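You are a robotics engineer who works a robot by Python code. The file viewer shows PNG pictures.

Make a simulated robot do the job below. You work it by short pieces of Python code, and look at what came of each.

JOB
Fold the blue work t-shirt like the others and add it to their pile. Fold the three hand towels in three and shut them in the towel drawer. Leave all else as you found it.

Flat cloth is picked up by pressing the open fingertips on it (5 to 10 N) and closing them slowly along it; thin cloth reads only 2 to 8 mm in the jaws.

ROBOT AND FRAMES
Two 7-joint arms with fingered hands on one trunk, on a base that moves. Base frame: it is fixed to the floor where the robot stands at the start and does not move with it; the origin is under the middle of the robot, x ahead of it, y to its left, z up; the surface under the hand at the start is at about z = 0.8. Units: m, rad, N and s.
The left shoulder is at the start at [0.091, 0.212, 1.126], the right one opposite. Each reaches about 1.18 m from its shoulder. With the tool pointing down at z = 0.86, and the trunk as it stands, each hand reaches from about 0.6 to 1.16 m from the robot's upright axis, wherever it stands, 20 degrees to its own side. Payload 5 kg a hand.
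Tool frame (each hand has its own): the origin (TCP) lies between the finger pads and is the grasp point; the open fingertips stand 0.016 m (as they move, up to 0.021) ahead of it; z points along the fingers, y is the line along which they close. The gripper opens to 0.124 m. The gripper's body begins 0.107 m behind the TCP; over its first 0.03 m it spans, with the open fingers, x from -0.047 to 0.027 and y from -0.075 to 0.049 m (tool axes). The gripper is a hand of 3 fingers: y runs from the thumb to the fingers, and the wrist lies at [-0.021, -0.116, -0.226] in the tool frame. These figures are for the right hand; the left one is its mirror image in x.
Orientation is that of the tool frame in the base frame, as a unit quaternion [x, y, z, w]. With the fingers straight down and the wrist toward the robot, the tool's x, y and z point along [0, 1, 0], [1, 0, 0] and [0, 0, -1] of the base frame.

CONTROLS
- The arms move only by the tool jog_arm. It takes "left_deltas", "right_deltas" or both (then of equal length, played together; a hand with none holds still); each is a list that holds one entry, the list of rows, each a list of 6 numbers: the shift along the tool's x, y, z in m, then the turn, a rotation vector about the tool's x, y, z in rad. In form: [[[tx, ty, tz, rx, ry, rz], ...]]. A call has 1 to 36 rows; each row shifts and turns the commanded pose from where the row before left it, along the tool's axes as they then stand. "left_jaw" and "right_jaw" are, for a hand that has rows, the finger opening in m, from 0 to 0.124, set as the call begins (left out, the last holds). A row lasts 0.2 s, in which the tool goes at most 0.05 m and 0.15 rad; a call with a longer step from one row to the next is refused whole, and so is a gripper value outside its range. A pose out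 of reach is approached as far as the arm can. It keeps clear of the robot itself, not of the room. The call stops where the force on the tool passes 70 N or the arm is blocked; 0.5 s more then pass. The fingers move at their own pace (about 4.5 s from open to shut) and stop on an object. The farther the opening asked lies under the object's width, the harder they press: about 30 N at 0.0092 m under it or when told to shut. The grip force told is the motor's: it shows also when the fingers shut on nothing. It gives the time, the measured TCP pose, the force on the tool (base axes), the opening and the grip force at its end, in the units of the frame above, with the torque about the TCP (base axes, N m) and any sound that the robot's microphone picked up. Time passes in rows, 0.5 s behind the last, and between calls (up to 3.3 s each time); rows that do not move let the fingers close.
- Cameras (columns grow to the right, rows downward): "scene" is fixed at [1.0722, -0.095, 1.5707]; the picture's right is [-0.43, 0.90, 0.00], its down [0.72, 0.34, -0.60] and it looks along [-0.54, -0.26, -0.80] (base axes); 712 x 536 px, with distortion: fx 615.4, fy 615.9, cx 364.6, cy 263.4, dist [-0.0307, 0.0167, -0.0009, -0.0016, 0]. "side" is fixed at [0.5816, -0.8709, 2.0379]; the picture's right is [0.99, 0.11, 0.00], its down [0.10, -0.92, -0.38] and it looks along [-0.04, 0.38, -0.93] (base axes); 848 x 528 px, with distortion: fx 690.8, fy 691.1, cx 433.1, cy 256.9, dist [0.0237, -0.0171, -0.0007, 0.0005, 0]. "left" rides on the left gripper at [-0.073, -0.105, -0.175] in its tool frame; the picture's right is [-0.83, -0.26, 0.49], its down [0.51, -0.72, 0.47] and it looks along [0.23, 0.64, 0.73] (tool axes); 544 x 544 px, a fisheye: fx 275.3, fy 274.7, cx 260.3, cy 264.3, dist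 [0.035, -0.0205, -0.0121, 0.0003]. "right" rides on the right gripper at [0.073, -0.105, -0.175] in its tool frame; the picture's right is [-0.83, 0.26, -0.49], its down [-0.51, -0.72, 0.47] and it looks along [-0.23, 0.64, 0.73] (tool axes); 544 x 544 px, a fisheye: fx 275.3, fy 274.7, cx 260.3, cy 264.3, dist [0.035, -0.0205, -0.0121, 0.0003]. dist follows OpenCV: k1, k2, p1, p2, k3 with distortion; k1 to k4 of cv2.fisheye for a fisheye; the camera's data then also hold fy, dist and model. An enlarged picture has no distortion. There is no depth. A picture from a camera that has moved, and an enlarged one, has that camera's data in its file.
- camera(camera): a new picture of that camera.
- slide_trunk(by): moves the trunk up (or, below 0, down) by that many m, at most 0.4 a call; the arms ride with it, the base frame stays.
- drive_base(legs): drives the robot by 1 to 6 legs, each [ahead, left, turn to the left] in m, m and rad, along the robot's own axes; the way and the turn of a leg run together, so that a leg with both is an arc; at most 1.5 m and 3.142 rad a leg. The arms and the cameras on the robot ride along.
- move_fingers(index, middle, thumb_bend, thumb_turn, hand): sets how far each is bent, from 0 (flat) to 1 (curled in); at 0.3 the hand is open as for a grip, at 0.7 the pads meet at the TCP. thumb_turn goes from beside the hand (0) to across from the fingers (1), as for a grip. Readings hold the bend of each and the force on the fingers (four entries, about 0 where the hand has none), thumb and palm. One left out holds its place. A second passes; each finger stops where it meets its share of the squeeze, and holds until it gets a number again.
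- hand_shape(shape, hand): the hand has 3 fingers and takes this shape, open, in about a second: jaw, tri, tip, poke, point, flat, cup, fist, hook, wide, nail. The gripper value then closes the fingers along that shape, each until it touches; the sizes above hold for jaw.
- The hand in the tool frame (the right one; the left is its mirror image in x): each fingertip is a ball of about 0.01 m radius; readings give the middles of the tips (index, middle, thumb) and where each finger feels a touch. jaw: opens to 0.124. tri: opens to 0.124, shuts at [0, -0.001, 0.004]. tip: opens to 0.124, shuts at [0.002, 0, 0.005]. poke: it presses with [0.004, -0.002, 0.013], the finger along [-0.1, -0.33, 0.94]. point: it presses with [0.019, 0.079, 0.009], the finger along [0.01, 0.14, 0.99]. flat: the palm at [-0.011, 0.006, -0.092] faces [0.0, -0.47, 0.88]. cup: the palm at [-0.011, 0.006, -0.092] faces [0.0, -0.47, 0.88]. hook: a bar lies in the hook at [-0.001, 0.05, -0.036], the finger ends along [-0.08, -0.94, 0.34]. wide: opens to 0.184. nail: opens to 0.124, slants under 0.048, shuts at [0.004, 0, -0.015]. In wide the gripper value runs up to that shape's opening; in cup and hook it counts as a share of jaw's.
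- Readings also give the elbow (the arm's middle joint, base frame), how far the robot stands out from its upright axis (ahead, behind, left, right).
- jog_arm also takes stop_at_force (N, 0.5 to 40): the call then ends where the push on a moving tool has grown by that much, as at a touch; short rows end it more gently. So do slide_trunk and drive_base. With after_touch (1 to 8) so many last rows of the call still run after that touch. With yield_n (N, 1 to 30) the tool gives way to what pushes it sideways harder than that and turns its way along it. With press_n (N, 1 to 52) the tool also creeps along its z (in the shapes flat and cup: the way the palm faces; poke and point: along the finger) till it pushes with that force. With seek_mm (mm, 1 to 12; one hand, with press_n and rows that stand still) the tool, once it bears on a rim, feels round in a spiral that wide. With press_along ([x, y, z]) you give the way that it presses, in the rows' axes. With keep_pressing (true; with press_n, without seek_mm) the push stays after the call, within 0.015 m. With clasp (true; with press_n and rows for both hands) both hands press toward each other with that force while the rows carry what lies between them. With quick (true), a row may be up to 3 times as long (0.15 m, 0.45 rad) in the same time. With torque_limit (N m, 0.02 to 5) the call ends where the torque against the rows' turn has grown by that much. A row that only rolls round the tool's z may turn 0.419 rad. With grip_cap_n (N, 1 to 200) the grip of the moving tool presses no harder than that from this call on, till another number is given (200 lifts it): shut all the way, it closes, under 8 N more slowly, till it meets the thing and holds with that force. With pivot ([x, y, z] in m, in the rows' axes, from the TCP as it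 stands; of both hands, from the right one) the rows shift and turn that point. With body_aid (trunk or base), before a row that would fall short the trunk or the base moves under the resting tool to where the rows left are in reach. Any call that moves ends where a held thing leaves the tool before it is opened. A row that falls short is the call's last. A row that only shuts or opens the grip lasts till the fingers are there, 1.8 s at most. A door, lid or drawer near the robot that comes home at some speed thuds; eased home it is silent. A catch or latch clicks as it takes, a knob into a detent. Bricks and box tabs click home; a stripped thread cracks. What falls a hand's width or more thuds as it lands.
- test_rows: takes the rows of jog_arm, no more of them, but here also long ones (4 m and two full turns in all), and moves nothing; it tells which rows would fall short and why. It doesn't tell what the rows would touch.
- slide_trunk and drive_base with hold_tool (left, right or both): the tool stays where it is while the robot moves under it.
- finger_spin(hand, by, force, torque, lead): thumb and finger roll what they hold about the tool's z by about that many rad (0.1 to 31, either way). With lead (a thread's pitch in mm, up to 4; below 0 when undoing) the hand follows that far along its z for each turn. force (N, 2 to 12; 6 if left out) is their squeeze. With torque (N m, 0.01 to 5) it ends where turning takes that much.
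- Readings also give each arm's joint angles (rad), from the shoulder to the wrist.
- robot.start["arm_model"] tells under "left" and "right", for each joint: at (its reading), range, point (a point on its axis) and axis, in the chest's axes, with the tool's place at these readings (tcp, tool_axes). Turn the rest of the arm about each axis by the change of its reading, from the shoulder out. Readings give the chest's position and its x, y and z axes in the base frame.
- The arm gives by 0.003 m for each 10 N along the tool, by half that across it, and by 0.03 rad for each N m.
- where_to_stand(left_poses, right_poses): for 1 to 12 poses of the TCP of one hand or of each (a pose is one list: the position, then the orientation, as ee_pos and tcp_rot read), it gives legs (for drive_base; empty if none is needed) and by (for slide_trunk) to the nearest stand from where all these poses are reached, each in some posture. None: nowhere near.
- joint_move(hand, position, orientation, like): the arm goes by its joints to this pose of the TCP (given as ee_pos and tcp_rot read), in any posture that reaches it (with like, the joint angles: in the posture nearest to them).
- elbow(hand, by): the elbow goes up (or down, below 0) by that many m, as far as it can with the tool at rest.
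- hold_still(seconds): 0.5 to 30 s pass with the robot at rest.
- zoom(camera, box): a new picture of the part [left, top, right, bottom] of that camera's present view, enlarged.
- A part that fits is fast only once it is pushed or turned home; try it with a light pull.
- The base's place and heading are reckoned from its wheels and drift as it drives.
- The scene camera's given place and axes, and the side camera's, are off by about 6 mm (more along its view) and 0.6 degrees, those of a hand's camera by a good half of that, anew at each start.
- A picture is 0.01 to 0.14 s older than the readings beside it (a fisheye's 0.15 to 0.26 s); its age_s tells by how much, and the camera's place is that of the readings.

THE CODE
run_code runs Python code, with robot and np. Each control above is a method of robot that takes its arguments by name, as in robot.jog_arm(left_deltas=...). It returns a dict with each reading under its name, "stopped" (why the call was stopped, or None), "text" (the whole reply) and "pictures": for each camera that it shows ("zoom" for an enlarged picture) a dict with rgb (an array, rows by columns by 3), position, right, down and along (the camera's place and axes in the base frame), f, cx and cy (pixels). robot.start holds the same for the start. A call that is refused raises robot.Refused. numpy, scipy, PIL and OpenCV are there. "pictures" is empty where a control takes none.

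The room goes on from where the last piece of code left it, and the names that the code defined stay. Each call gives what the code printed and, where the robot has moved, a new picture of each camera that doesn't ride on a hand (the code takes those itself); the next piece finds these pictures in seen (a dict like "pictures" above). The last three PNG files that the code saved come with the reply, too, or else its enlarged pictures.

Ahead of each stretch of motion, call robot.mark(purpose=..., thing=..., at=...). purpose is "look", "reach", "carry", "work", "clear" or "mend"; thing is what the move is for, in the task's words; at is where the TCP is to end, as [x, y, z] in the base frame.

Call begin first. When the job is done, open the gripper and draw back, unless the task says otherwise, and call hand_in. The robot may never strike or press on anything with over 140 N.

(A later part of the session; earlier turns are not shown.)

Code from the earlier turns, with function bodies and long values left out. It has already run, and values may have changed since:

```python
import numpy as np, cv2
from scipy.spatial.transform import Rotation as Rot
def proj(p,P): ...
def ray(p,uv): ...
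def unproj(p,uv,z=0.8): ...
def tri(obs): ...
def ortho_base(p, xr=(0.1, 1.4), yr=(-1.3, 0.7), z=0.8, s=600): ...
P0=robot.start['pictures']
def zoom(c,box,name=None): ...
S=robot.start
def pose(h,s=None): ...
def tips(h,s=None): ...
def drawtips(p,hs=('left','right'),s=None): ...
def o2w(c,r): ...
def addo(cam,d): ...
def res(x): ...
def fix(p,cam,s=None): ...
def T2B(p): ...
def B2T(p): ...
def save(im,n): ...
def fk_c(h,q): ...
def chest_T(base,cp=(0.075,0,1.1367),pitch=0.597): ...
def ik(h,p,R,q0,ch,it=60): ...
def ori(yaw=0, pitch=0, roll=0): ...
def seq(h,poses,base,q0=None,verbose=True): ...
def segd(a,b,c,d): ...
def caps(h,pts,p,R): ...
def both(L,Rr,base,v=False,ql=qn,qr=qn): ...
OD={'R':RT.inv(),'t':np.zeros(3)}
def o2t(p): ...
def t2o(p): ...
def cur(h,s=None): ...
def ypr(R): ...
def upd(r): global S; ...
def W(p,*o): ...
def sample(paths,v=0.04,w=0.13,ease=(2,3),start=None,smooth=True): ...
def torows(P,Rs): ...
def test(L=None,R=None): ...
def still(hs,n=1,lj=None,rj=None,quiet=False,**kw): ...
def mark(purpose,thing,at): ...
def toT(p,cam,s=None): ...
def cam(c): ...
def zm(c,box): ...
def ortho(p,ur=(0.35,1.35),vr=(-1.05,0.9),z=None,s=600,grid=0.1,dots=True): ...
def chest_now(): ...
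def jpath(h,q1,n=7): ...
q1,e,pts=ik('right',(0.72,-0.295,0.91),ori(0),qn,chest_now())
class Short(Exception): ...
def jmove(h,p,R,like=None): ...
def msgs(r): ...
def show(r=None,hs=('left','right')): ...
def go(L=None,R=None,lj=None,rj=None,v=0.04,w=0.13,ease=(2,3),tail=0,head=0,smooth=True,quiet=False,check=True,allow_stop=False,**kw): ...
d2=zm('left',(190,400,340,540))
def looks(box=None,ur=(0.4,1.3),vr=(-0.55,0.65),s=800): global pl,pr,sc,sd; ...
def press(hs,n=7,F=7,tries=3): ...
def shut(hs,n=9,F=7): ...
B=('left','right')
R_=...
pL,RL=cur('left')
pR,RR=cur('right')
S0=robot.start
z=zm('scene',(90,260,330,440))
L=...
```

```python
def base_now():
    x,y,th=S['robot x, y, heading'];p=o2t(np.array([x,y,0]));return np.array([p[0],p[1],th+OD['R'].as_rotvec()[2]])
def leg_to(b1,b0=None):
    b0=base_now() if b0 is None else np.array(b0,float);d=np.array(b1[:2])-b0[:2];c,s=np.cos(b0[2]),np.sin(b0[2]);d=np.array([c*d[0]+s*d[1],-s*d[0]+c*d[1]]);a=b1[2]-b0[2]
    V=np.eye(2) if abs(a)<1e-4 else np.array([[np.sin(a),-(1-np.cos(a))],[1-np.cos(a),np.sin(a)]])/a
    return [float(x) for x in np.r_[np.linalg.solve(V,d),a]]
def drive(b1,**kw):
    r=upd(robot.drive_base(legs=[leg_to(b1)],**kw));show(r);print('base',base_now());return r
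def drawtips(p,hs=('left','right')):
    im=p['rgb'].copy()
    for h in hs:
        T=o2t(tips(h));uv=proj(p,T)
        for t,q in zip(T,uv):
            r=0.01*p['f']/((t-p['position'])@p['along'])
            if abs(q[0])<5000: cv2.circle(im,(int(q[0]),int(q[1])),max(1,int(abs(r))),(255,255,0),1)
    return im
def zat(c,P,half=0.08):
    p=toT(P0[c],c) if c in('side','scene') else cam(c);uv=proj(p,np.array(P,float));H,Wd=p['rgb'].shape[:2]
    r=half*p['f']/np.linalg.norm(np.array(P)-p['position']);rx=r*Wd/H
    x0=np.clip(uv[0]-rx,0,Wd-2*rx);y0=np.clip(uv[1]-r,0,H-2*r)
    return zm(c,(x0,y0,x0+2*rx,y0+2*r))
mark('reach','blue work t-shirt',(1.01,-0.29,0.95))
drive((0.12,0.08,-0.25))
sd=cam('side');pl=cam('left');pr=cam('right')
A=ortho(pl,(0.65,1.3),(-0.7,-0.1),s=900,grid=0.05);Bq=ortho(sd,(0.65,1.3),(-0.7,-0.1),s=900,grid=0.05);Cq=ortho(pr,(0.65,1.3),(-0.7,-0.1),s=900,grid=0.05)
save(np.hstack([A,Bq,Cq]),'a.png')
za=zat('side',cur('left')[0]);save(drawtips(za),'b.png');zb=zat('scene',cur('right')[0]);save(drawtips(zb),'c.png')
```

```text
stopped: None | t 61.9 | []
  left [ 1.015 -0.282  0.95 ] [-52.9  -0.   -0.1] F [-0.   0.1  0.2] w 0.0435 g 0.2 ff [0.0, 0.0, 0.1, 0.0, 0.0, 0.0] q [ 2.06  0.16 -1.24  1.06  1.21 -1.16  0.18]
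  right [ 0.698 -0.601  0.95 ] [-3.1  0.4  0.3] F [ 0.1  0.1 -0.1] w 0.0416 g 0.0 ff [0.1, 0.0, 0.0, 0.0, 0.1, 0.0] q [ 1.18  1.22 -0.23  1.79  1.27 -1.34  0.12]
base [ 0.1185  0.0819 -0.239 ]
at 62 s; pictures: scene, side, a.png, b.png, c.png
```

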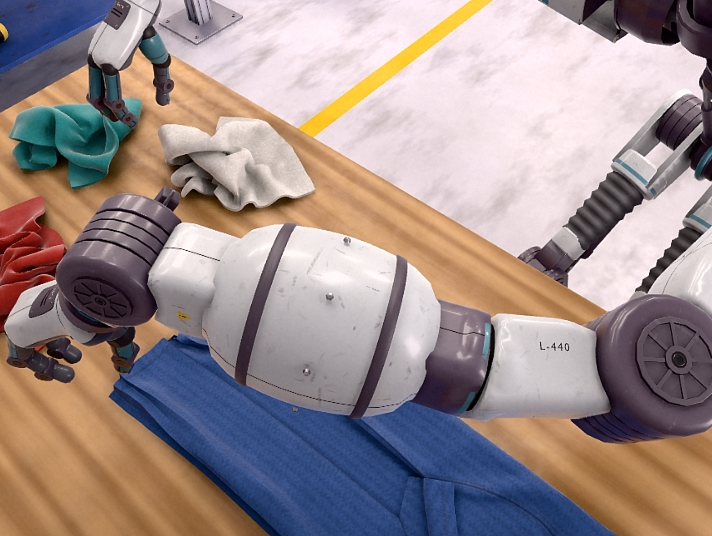

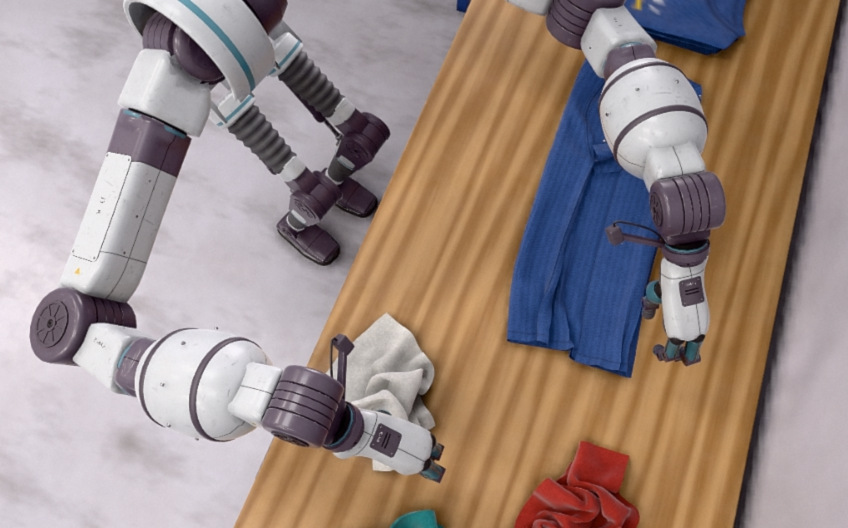

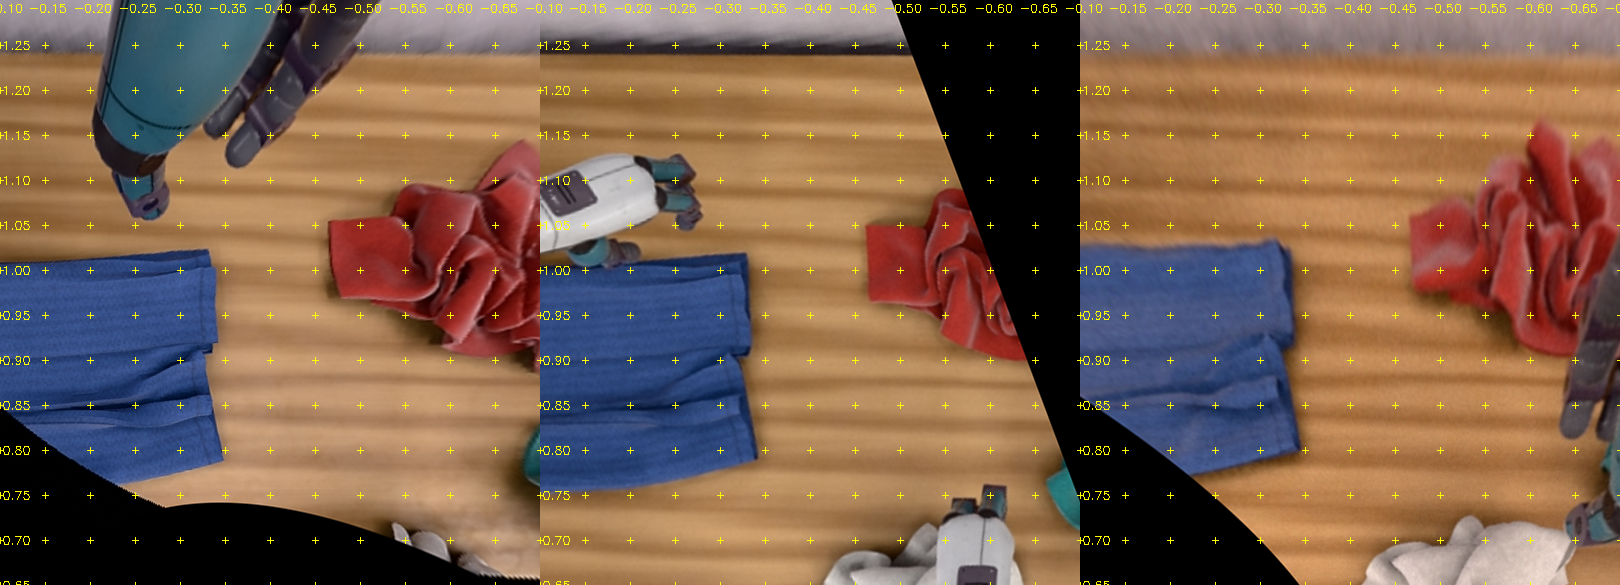

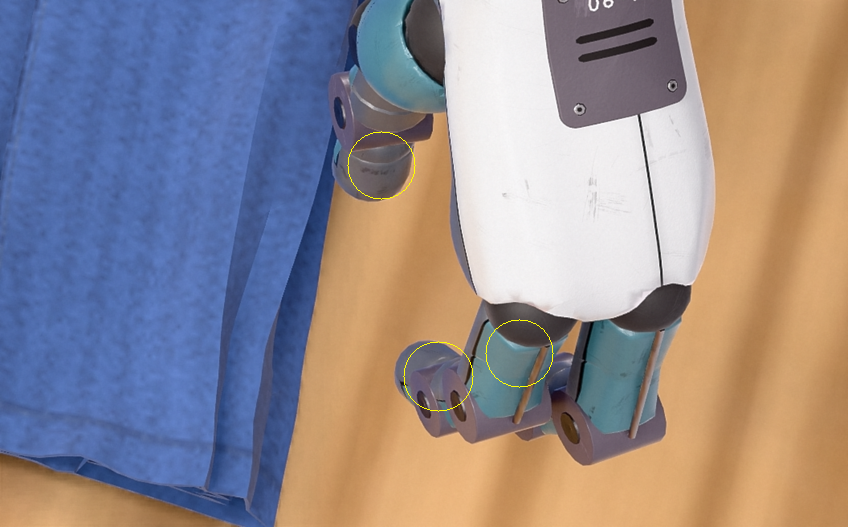

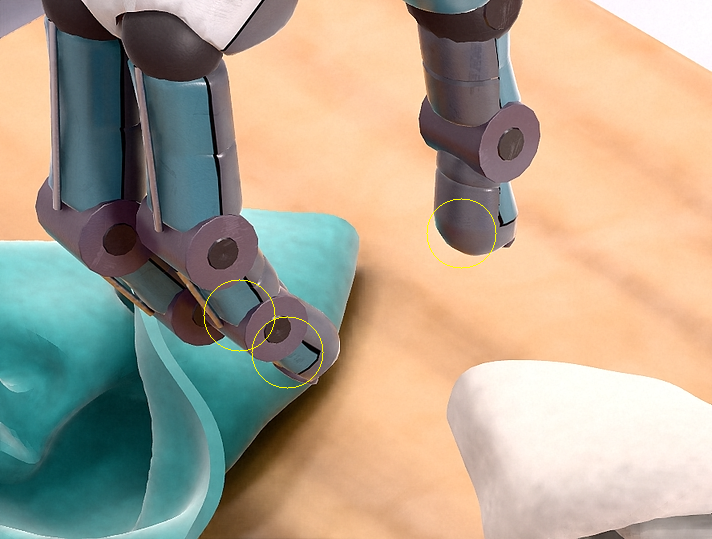

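```python
OD['t']=np.array([-0.002,0,0.])
mark('reach','blue work t-shirt',(0.98,-0.302,0.822))
L=[W((0.995,-0.29,0.93),-75),W((0.983,-0.30,0.88),-88),W((0.98,-0.302,0.832),-90)]
R_=[W((0.76,-0.42,0.945),50),W((0.805,-0.32,0.89),85),W((0.812,-0.308,0.832),90)]
r=go(L,R_,lj=0.05,rj=0.05,v=0.035)
if press(B,n=8):
    mark('work','blue work t-shirt',(0.98,-0.302,0.822))
    shut(B,n=11)
looks()
save(zat('scene',(0.9,-0.3,0.82),0.13)['rgb'],'c.png')
```

```text
rows 17
stopped: None | t 65.7 | []
  left [ 0.98  -0.301  0.832] [-89.9   0.   -0.2] F [0.4 0.4 0.3] w 0.0494 g 0.1 ff [0.0, 0.1, 0.2, 0.0, 0.0, 0.0] q [ 1.92  0.06 -1.14  0.83  1.51 -1.18 -0.7 ]
  right [ 0.812 -0.307  0.831] [90.1  0.1  0.1] F [0.  0.  0.1] w 0.0481 g 0.2 ff [0.0, 0.1, 0.0, 0.0, 0.0, 0.0] q [ 1.52  0.63 -0.63  1.46  1.6  -1.76 -1.17]
stopped: None | t 67.7 | []
  left [ 0.979 -0.302  0.822] [-89.9  -0.2  -0.1] F [0.6 0.1 5.7] w 0.0497 g 0.2 ff [0.0, 0.0, 0.0, 0.0, 0.1, 0.0] q [ 1.91  0.05 -1.14  0.81  1.5  -1.17 -0.71]
  right [ 0.811 -0.307  0.82 ] [89.9  0.3 -0.2] F [1.8 0.7 7.4] w 0.0494 g 0.0 ff [0.0, 0.0, 0.0, 0.0, 0.0, 0.0] q [ 1.51  0.63 -0.63  1.45  1.59 -1.74 -1.18]
stopped: None | t 72.2 | []
  left [ 0.979 -0.301  0.821] [-89.9  -0.1  -0. ] F [1.2 0.4 7.4] w 0.0 g 29.6 ff [0.1, 0.1, 0.0, 0.0, 0.1, 0.0] q [ 1.9   0.05 -1.14  0.82  1.5  -1.17 -0.7 ]
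  right [ 0.811 -0.306  0.821] [90.   0.1 -0.2] F [-0.1  0.8  7.3] w 0.0 g 29.6 ff [0.0, 0.0, 0.1, 0.0, 0.0, 0.1] q [ 1.51  0.63 -0.63  1.46  1.59 -1.74 -1.18]
at 72 s; pictures: scene, side, a.png, b.png, c.png
```

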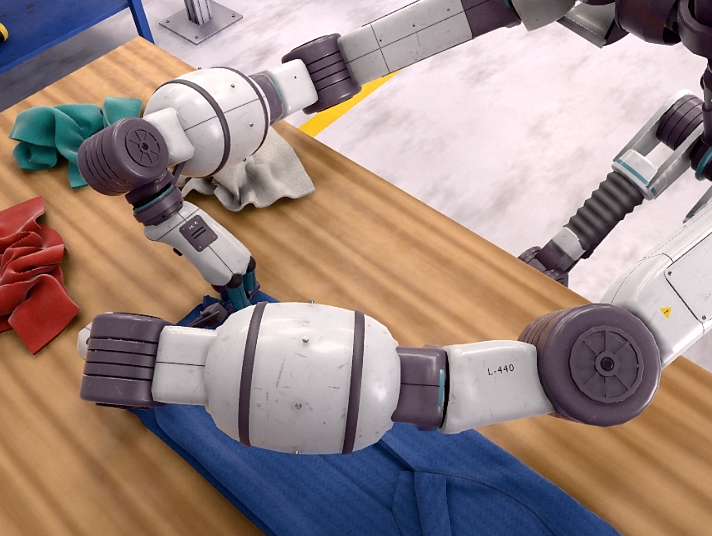

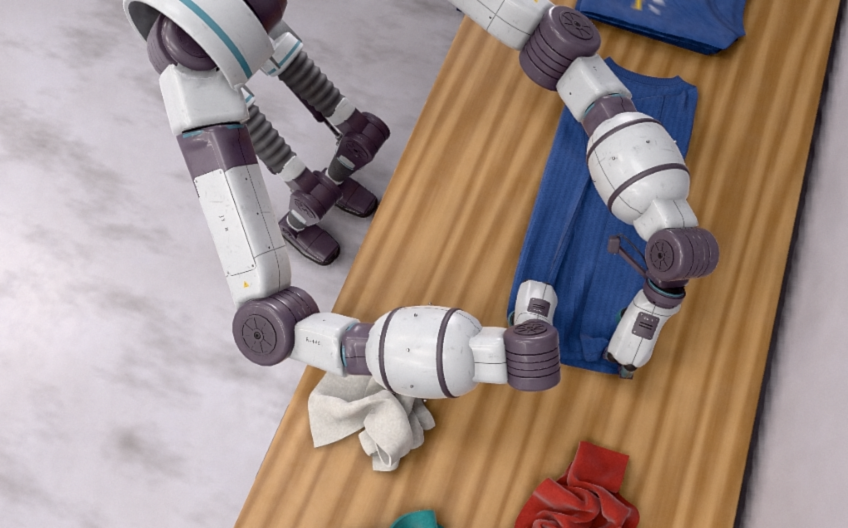

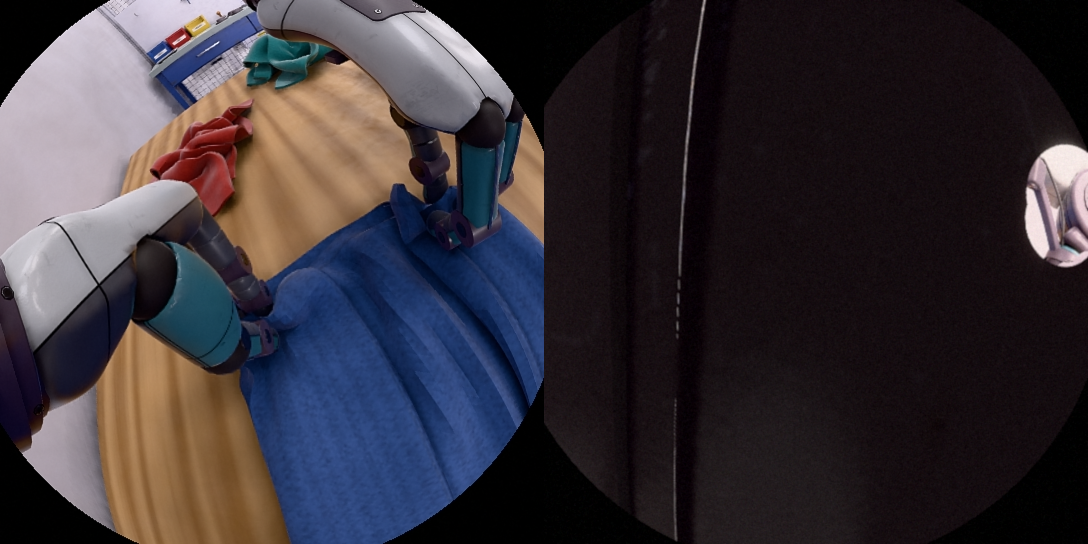

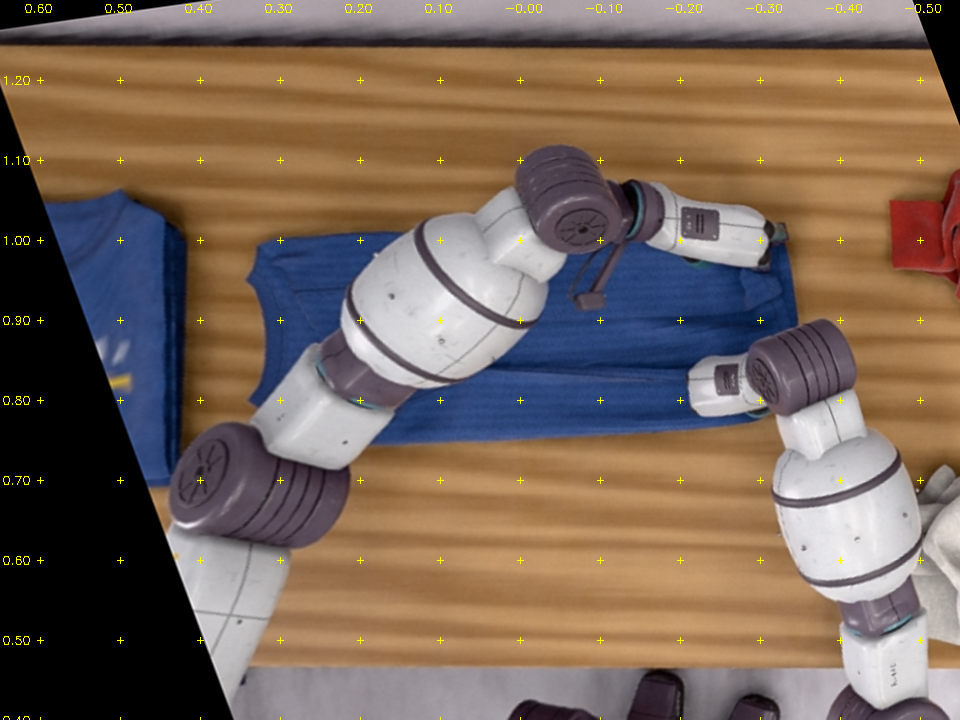

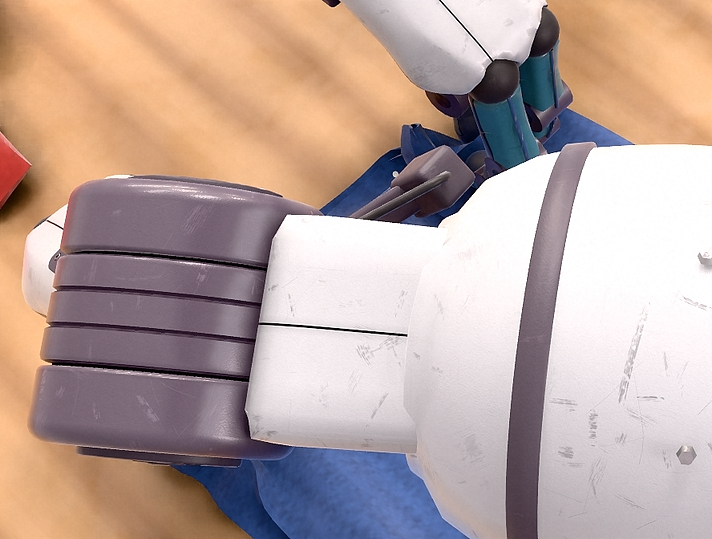

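```python
mark('work','blue work t-shirt',(0.966,0.27,0.85))
ks=[(-0.292,0.87,0.0),(-0.225,0.985,0.6),(-0.02,1.07,1)]
L=[W((0.98-0.014*a,v,z),-90,0) for v,z,a in ks];R_=[W((0.811-0.035*a,v-0.004,z),90,0) for v,z,a in ks]
r=go(L,R_,v=0.026,ease=(3,2))
looks()
save(zat('side',(0.87,-0.02,0.98),0.2)['rgb'],'c.png')
```

```text
rows 19
stopped: None | t 76.5 | []
  left [ 0.968 -0.019  1.065] [-90.3   0.   -0.1] F [0.2 0.  0. ] w 0.0 g 29.9 ff [0.0, 0.1, 0.1, 0.0, 0.0, 0.0] q [ 2.04  0.56 -0.97  1.33  1.69 -1.52 -0.58]
  right [ 0.778 -0.024  1.066] [90.  -0.2  0.3] F [0.3 0.2 0. ] w 0.0 g 30.1 ff [0.0, 0.0, 0.1, 0.1, 0.0, 0.1] q [ 1.89  0.36 -0.82  1.69  1.73 -1.7  -0.51]
at 77 s; pictures: scene, side, a.png, b.png, c.png
```

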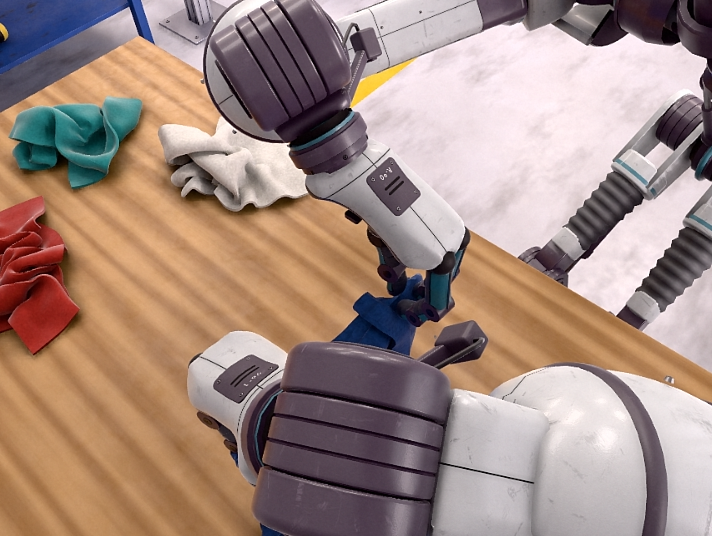

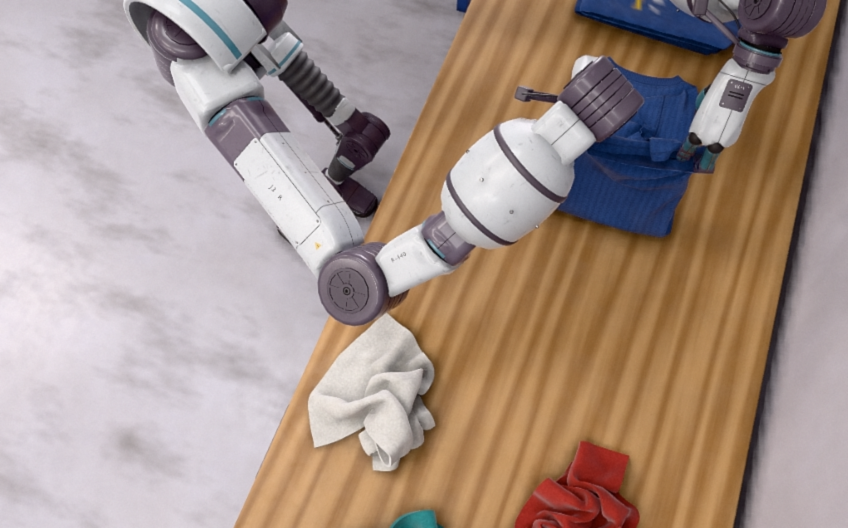

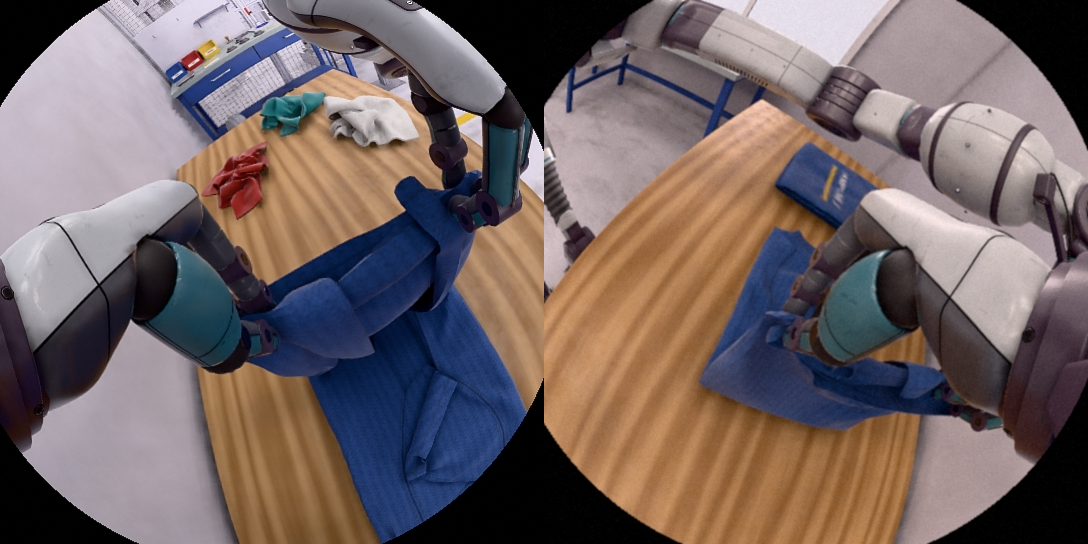

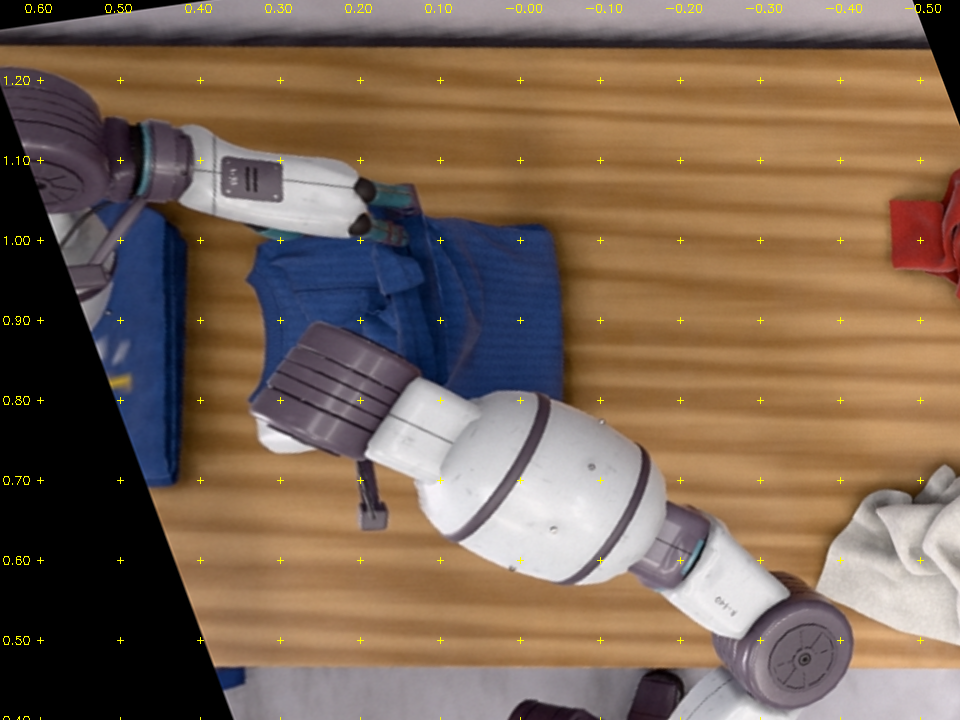

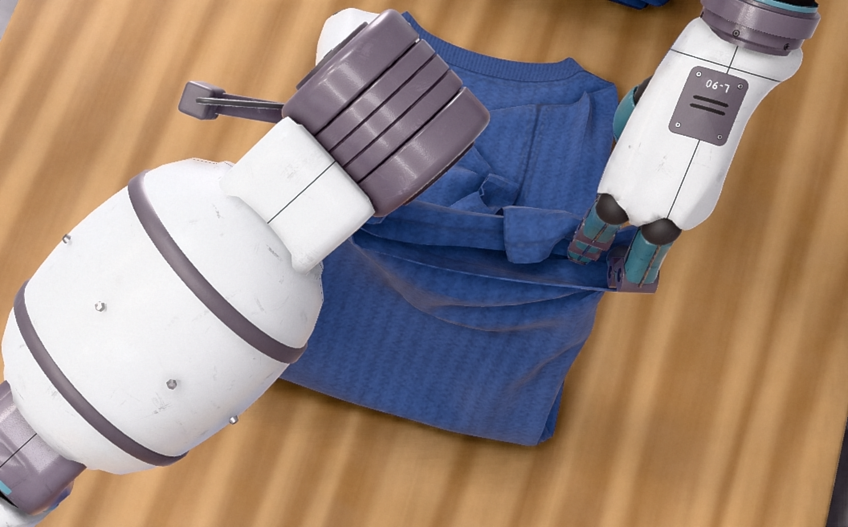

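```python
mark('work','blue work t-shirt',(0.968,0.268,0.846))
ks=[(0.09,1.035,3),(0.20,0.955,8),(0.268,0.846,15)]
L=[W((0.970,v,z),-90,p) for v,z,p in ks];R_=[W((0.775,v-0.004,z-0.002),90,-p) for v,z,p in ks]
r=go(L,R_,v=0.026,ease=(2,5))
looks()
save(zat('side',(0.87,0.17,0.83),0.2)['rgb'],'c.png')
```

```text
rows 19
stopped: None | t 81.6 | []
  left [0.969 0.267 0.846] [-90.   15.   -0.1] F [ 0.  -0.1  0.6] w 0.0 g 30.8 ff [0.0, 0.1, 0.1, 0.0, 0.0, 0.1] q [ 1.51  1.01 -0.75  1.37  2.02 -1.34 -1.17]
  right [0.775 0.264 0.844] [ 89.9 -15.1  -0.2] F [-0.1  0.1  0.4] w 0.0 g 29.9 ff [0.0, 0.1, 0.0, 0.0, 0.1, 0.0] q [ 2.03 -0.06 -1.49  1.46  1.54 -1.28 -0.32]
at 82 s; pictures: scene, side, a.png, b.png, c.png
```

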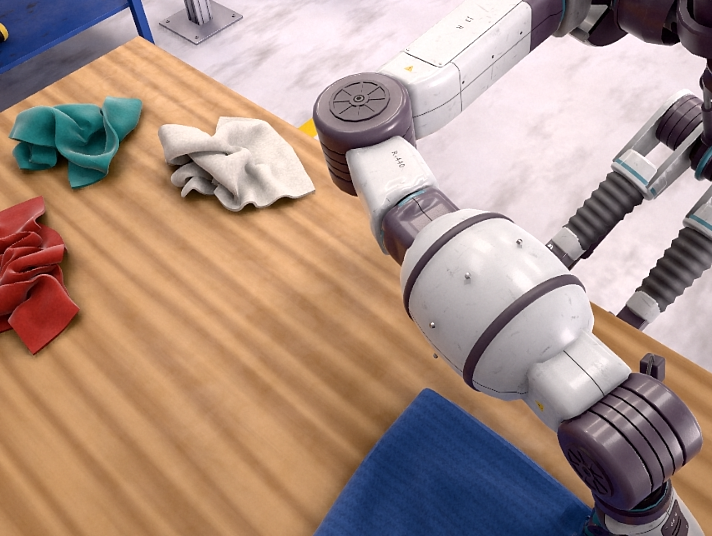

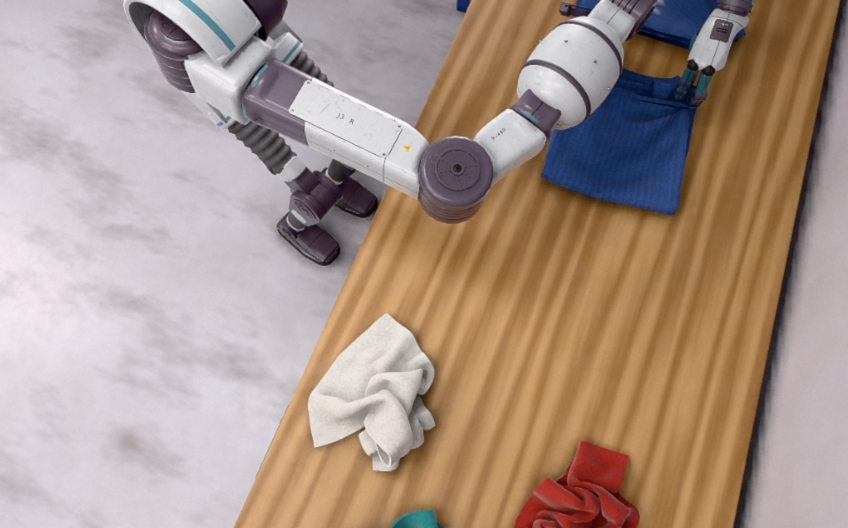

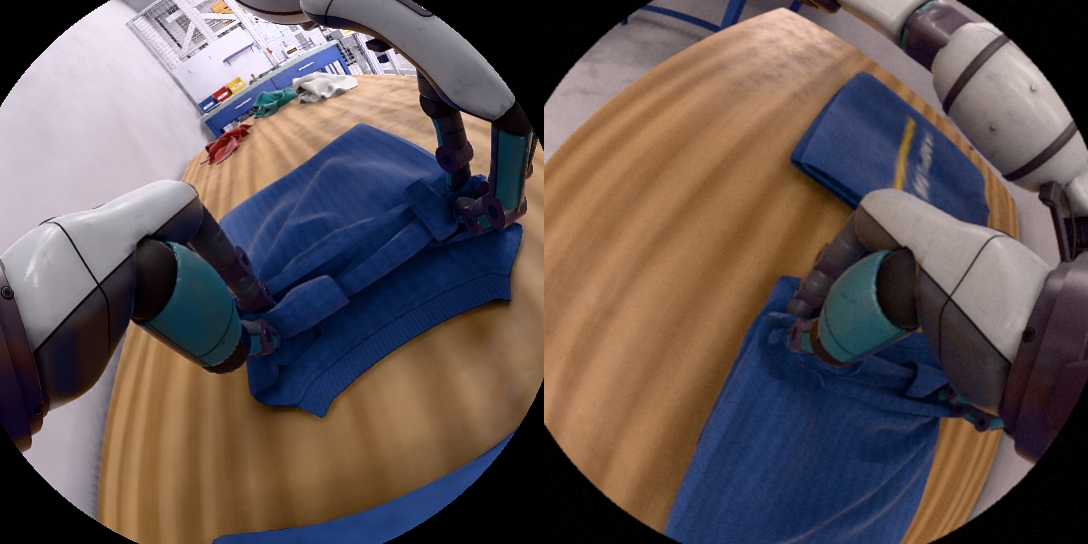

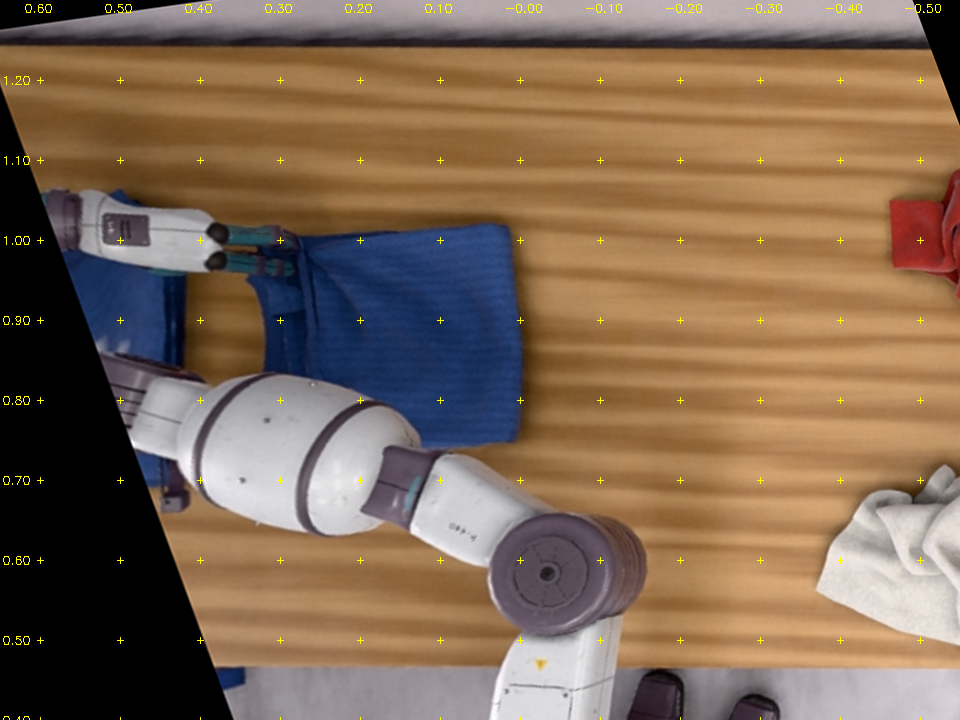

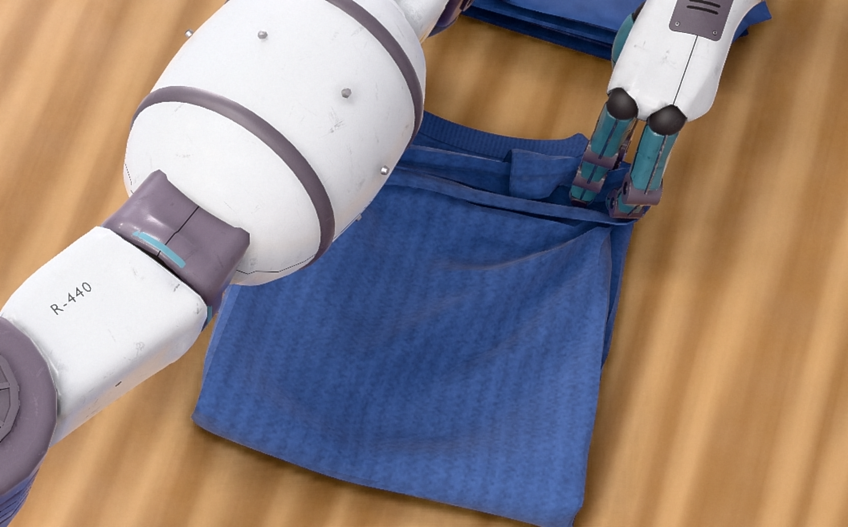

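```python
mark('clear','blue work t-shirt',(0.97,0.29,0.93))
pL,RL=cur('left');pR,RR=cur('right')
r=go([W(pL+[0,0.015,0.002],-90,13)],[W(pR+[0,0.015,0.002],90,-13)],lj=0.05,rj=0.05,v=0.003,ease=(0,0),head=1,quiet=True)
r=go([W(pL+[0,0.028,0.035],-90,8),W((0.975,0.30,0.93),-75,0)],[W(pR+[0,0.028,0.035],88,-8),W((0.765,0.28,0.93),40,0)],v=0.03)
looks()
save(zat('side',(0.87,0.2,0.83),0.17)['rgb'],'c.png')
```

```text
rows 11
stopped: None | t 87.0 | []
  left [0.975 0.299 0.93 ] [-74.9  -0.6   0. ] F [0.2 0.  0.1] w 0.0497 g 0.1 ff [0.0, 0.0, 0.0, 0.0, 0.0, 0.1] q [ 1.71  1.08 -0.83  1.49  1.75 -1.4  -0.74]
  right [0.765 0.279 0.931] [40.1  0.3 -0.1] F [0.1 0.1 0.2] w 0.0513 g 0.0 ff [0.1, 0.0, 0.0, 0.0, 0.0, 0.0] q [ 2.22  0.05 -1.55  1.8   1.12 -1.15  0.91]
at 87 s; pictures: scene, side, a.png, b.png, c.png
```

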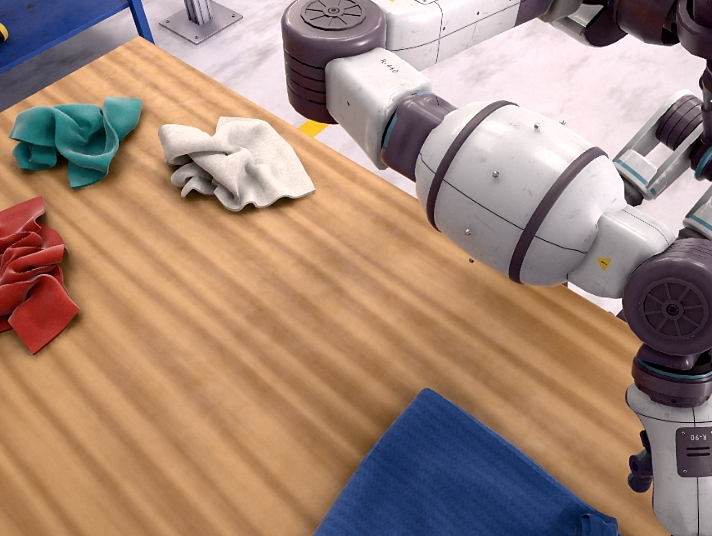

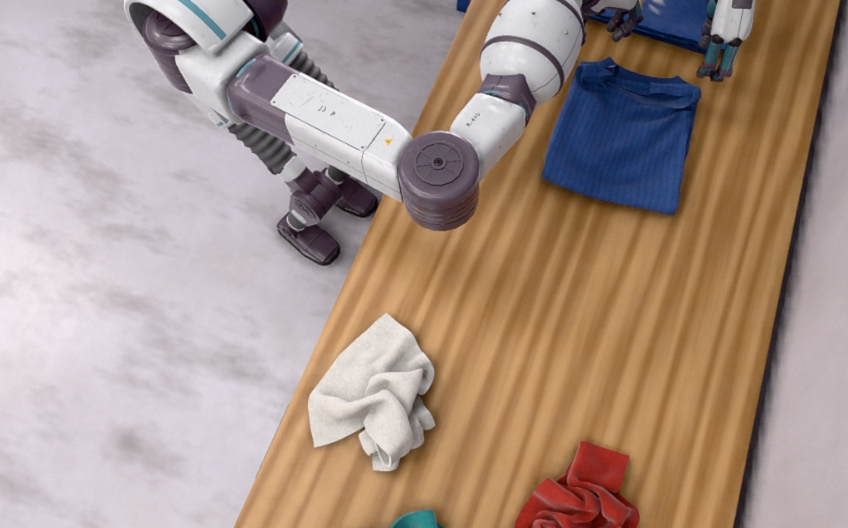

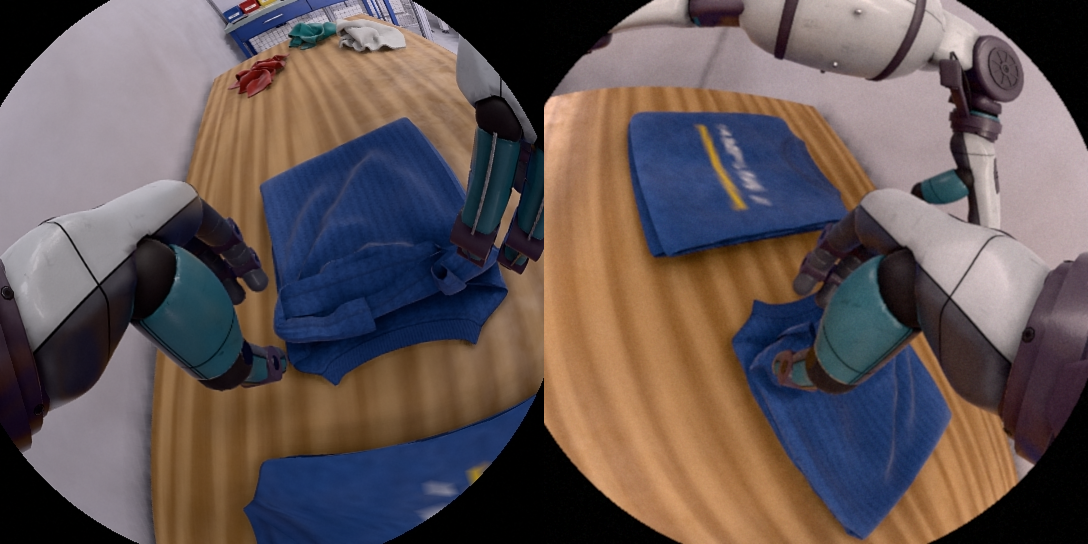

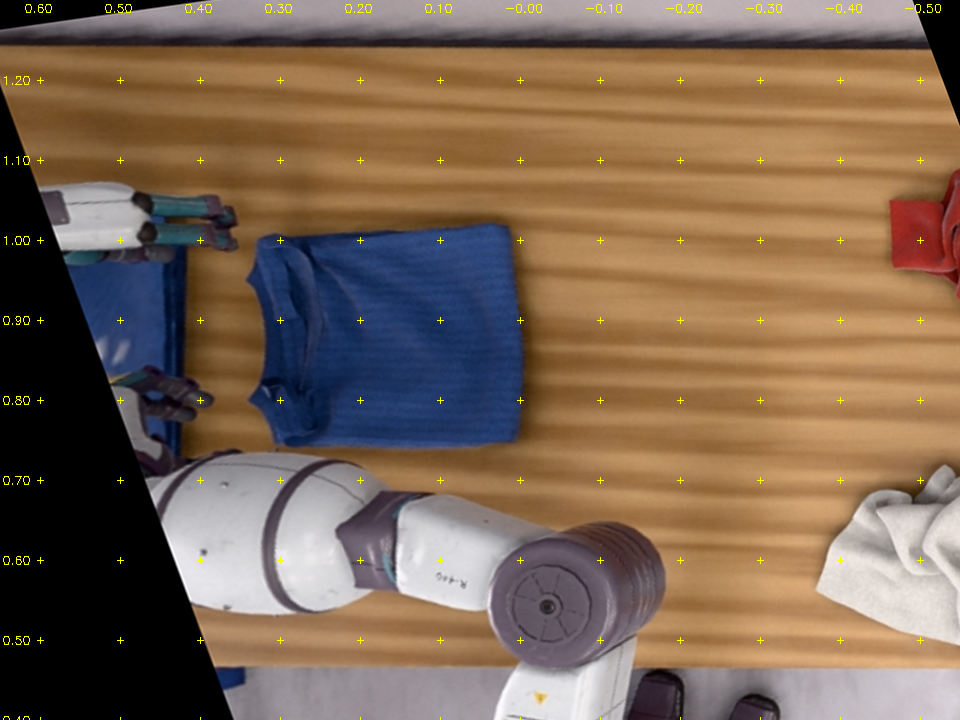

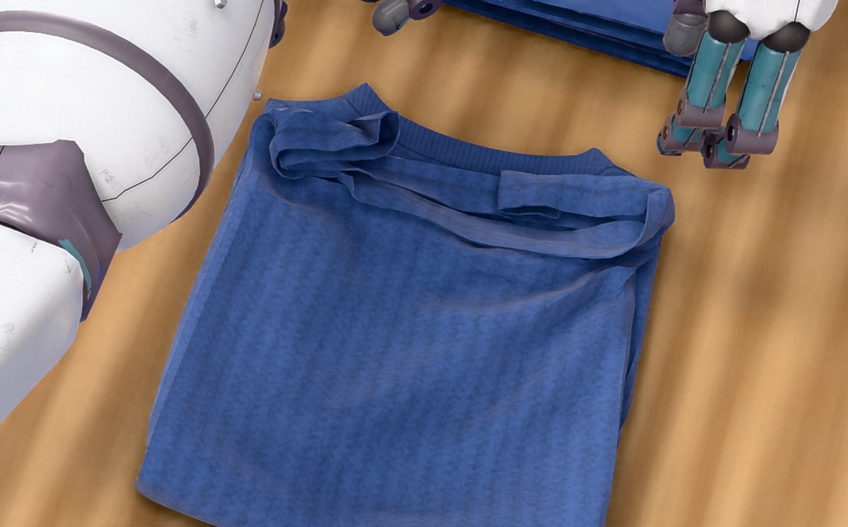

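```python
ql=np.array(S['left_joint angles']);qr=np.array(S['right_joint angles'])
for yr in(-90,-70):
  for base in[(0.12,0.08,-0.24),(0.14,0.25,-0.4),(0.14,0.33,-0.4),(0.14,0.38,-0.55)]:
    L=[((0.985,0.035,0.82),(-90,)),((0.985,0.15,1.17),(-90,10)),((0.98,0.5,1.21),(-40,15)),((1.03,0.645,1.2),(0,20)),((0.725,0.645,0.865),(0,15))]
    Rr=[((0.78,0.035,0.82),(yr,)),((0.78,0.15,1.17),(yr,10)),((0.85,0.345,1.21),(yr+50,15)),((1.03,0.44,1.2),(yr+90,20)),((0.725,0.44,0.865),(yr+90,15))]
    print(yr,base,*both(L,Rr,base,ql=ql,qr=qr))
# the pile, from the right hand camera and the side camera
save(np.hstack([ortho(pr,(0.62,1.14),(0.34,0.76),z=0.835,s=1300,grid=0.05),ortho(sd,(0.62,1.14),(0.34,0.76),z=0.835,s=1300,grid=0.05),ortho(toT(P0['left'],'left',robot.start),(0.62,1.14),(0.34,0.76),z=0.835,s=1300,grid=0.05)]),'a.png')
```

```text
-90 (0.12, 0.08, -0.24) [0. 0. 0. 0. 0.] [0.    0.042 0.102 0.23  0.051] [ 0.009 -0.003  0.006  0.009  0.009]
-90 (0.14, 0.25, -0.4) [0.    0.    0.    0.    0.004] [0.    0.016 0.    0.032 0.   ] [0.009 0.009 0.006 0.009 0.009]
-90 (0.14, 0.33, -0.4) [0.    0.    0.    0.    0.095] [0.    0.004 0.    0.    0.   ] [0.009 0.009 0.006 0.009 0.009]
-90 (0.14, 0.38, -0.55) [0.    0.    0.    0.    0.154] [0. 0. 0. 0. 0.] [0.009 0.009 0.006 0.009 0.009]
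-70 (0.12, 0.08, -0.24) [0. 0. 0. 0. 0.] [0.    0.    0.    0.136 0.   ] [0.026 0.017 0.062 0.069 0.065]
-70 (0.14, 0.25, -0.4) [0.    0.    0.    0.    0.004] [0. 0. 0. 0. 0.] [0.051 0.057 0.062 0.069 0.065]
-70 (0.14, 0.33, -0.4) [0.    0.    0.    0.    0.095] [0. 0. 0. 0. 0.] [0.051 0.06  0.062 0.069 0.065]
-70 (0.14, 0.38, -0.55) [0.    0.    0.    0.    0.154] [0. 0. 0. 0. 0.] [0.051 0.06  0.062 0.069 0.065]
at 87 s; pictures: a.png
```

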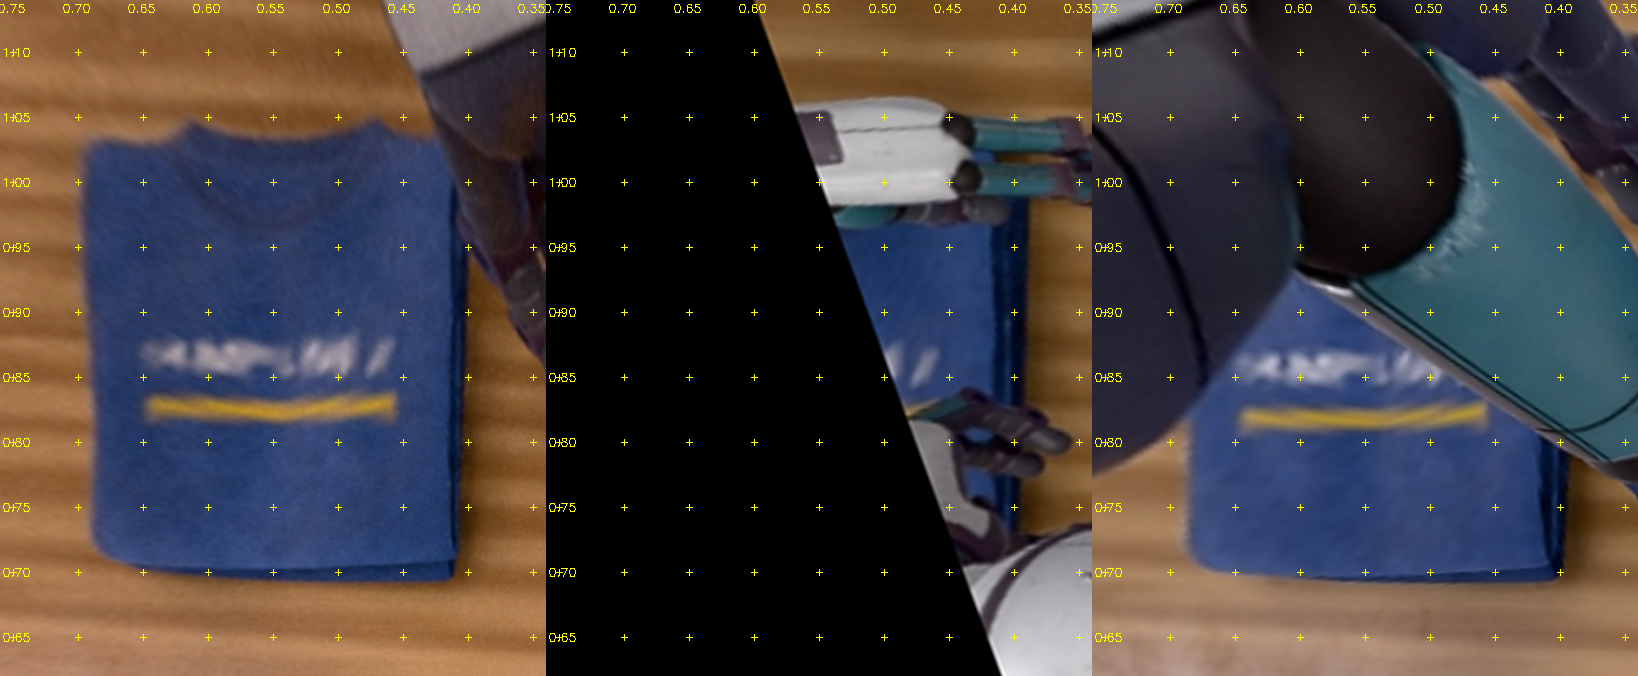

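```python
mark('reach','blue work t-shirt',(0.975,0.30,0.93))
drive((0.13,0.225,-0.34),hold_tool='both')
Lc=[W((0.985,0.04,0.88),-88),W((0.985,0.04,0.82),-88),W((0.985,0.15,1.17),-88,10),W((0.98,0.5,1.21),-40,15),W((1.03,0.652,1.2),2,20),W((0.725,0.652,0.865),2,12)]
Rc=[W((0.78,0.035,0.88),-72),W((0.78,0.035,0.82),-72),W((0.78,0.15,1.17),-72,10),W((0.85,0.345,1.21),-24,15),W((1.03,0.447,1.2),12,20),W((0.725,0.447,0.865),12,12)]
t=robot.test_rows(**{h+'_deltas':[torows(np.array([k[0] for k in [cur(h)]+K]),Rot.concatenate([k[1] for k in [cur(h)]+K]))] for h,K in(('left',Lc),('right',Rc))});print(msgs(t))
za=zat('side',cur('left')[0]);save(drawtips(za),'a.png')
zb=zat('scene',(0.87,0.03,0.81),0.15);save(zb['rgb'],'b.png')
sd=cam('side');pl=cam('left');sc=cam('scene')
save(np.hstack([ortho(p,(0.68,1.08),(-0.08,0.36),z=0.812,s=1200,grid=0.05) for p in(sd,pl,sc)]),'c.png')
```

```text
stopped: None | t 90.5 | []
  left [0.975 0.303 0.93 ] [-75.   -0.7   0.2] F [ 0.3 -0.   0.2] w 0.0497 g 0.0 ff [0.0, 0.0, 0.0, 0.0, 0.0, 0.0] q [ 1.7   1.07 -0.86  1.65  1.66 -1.31 -0.5 ]
  right [0.764 0.282 0.931] [40.   0.2 -0. ] F [-0.   0.1  0.2] w 0.0513 g 0.0 ff [0.0, 0.0, 0.1, 0.1, 0.0, 0.0] q [ 2.21  0.23 -1.55  1.95  1.18 -1.1   0.78]
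base [ 0.1361  0.2256 -0.343 ]
['every row is in reach', 'left fingertips at the last pose, as now bent (base frame): [[0.897, 0.439, 0.868], [0.902, 0.462, 0.868], [0.831, 0.461, 0.854]]', 'right fingertips at the last pose, as now bent (base frame): [[0.85, 0.263, 0.867], [0.849, 0.238, 0.867], [0.78, 0.257, 0.854]]']
at 90 s; pictures: scene, side, a.png, b.png, c.png
```

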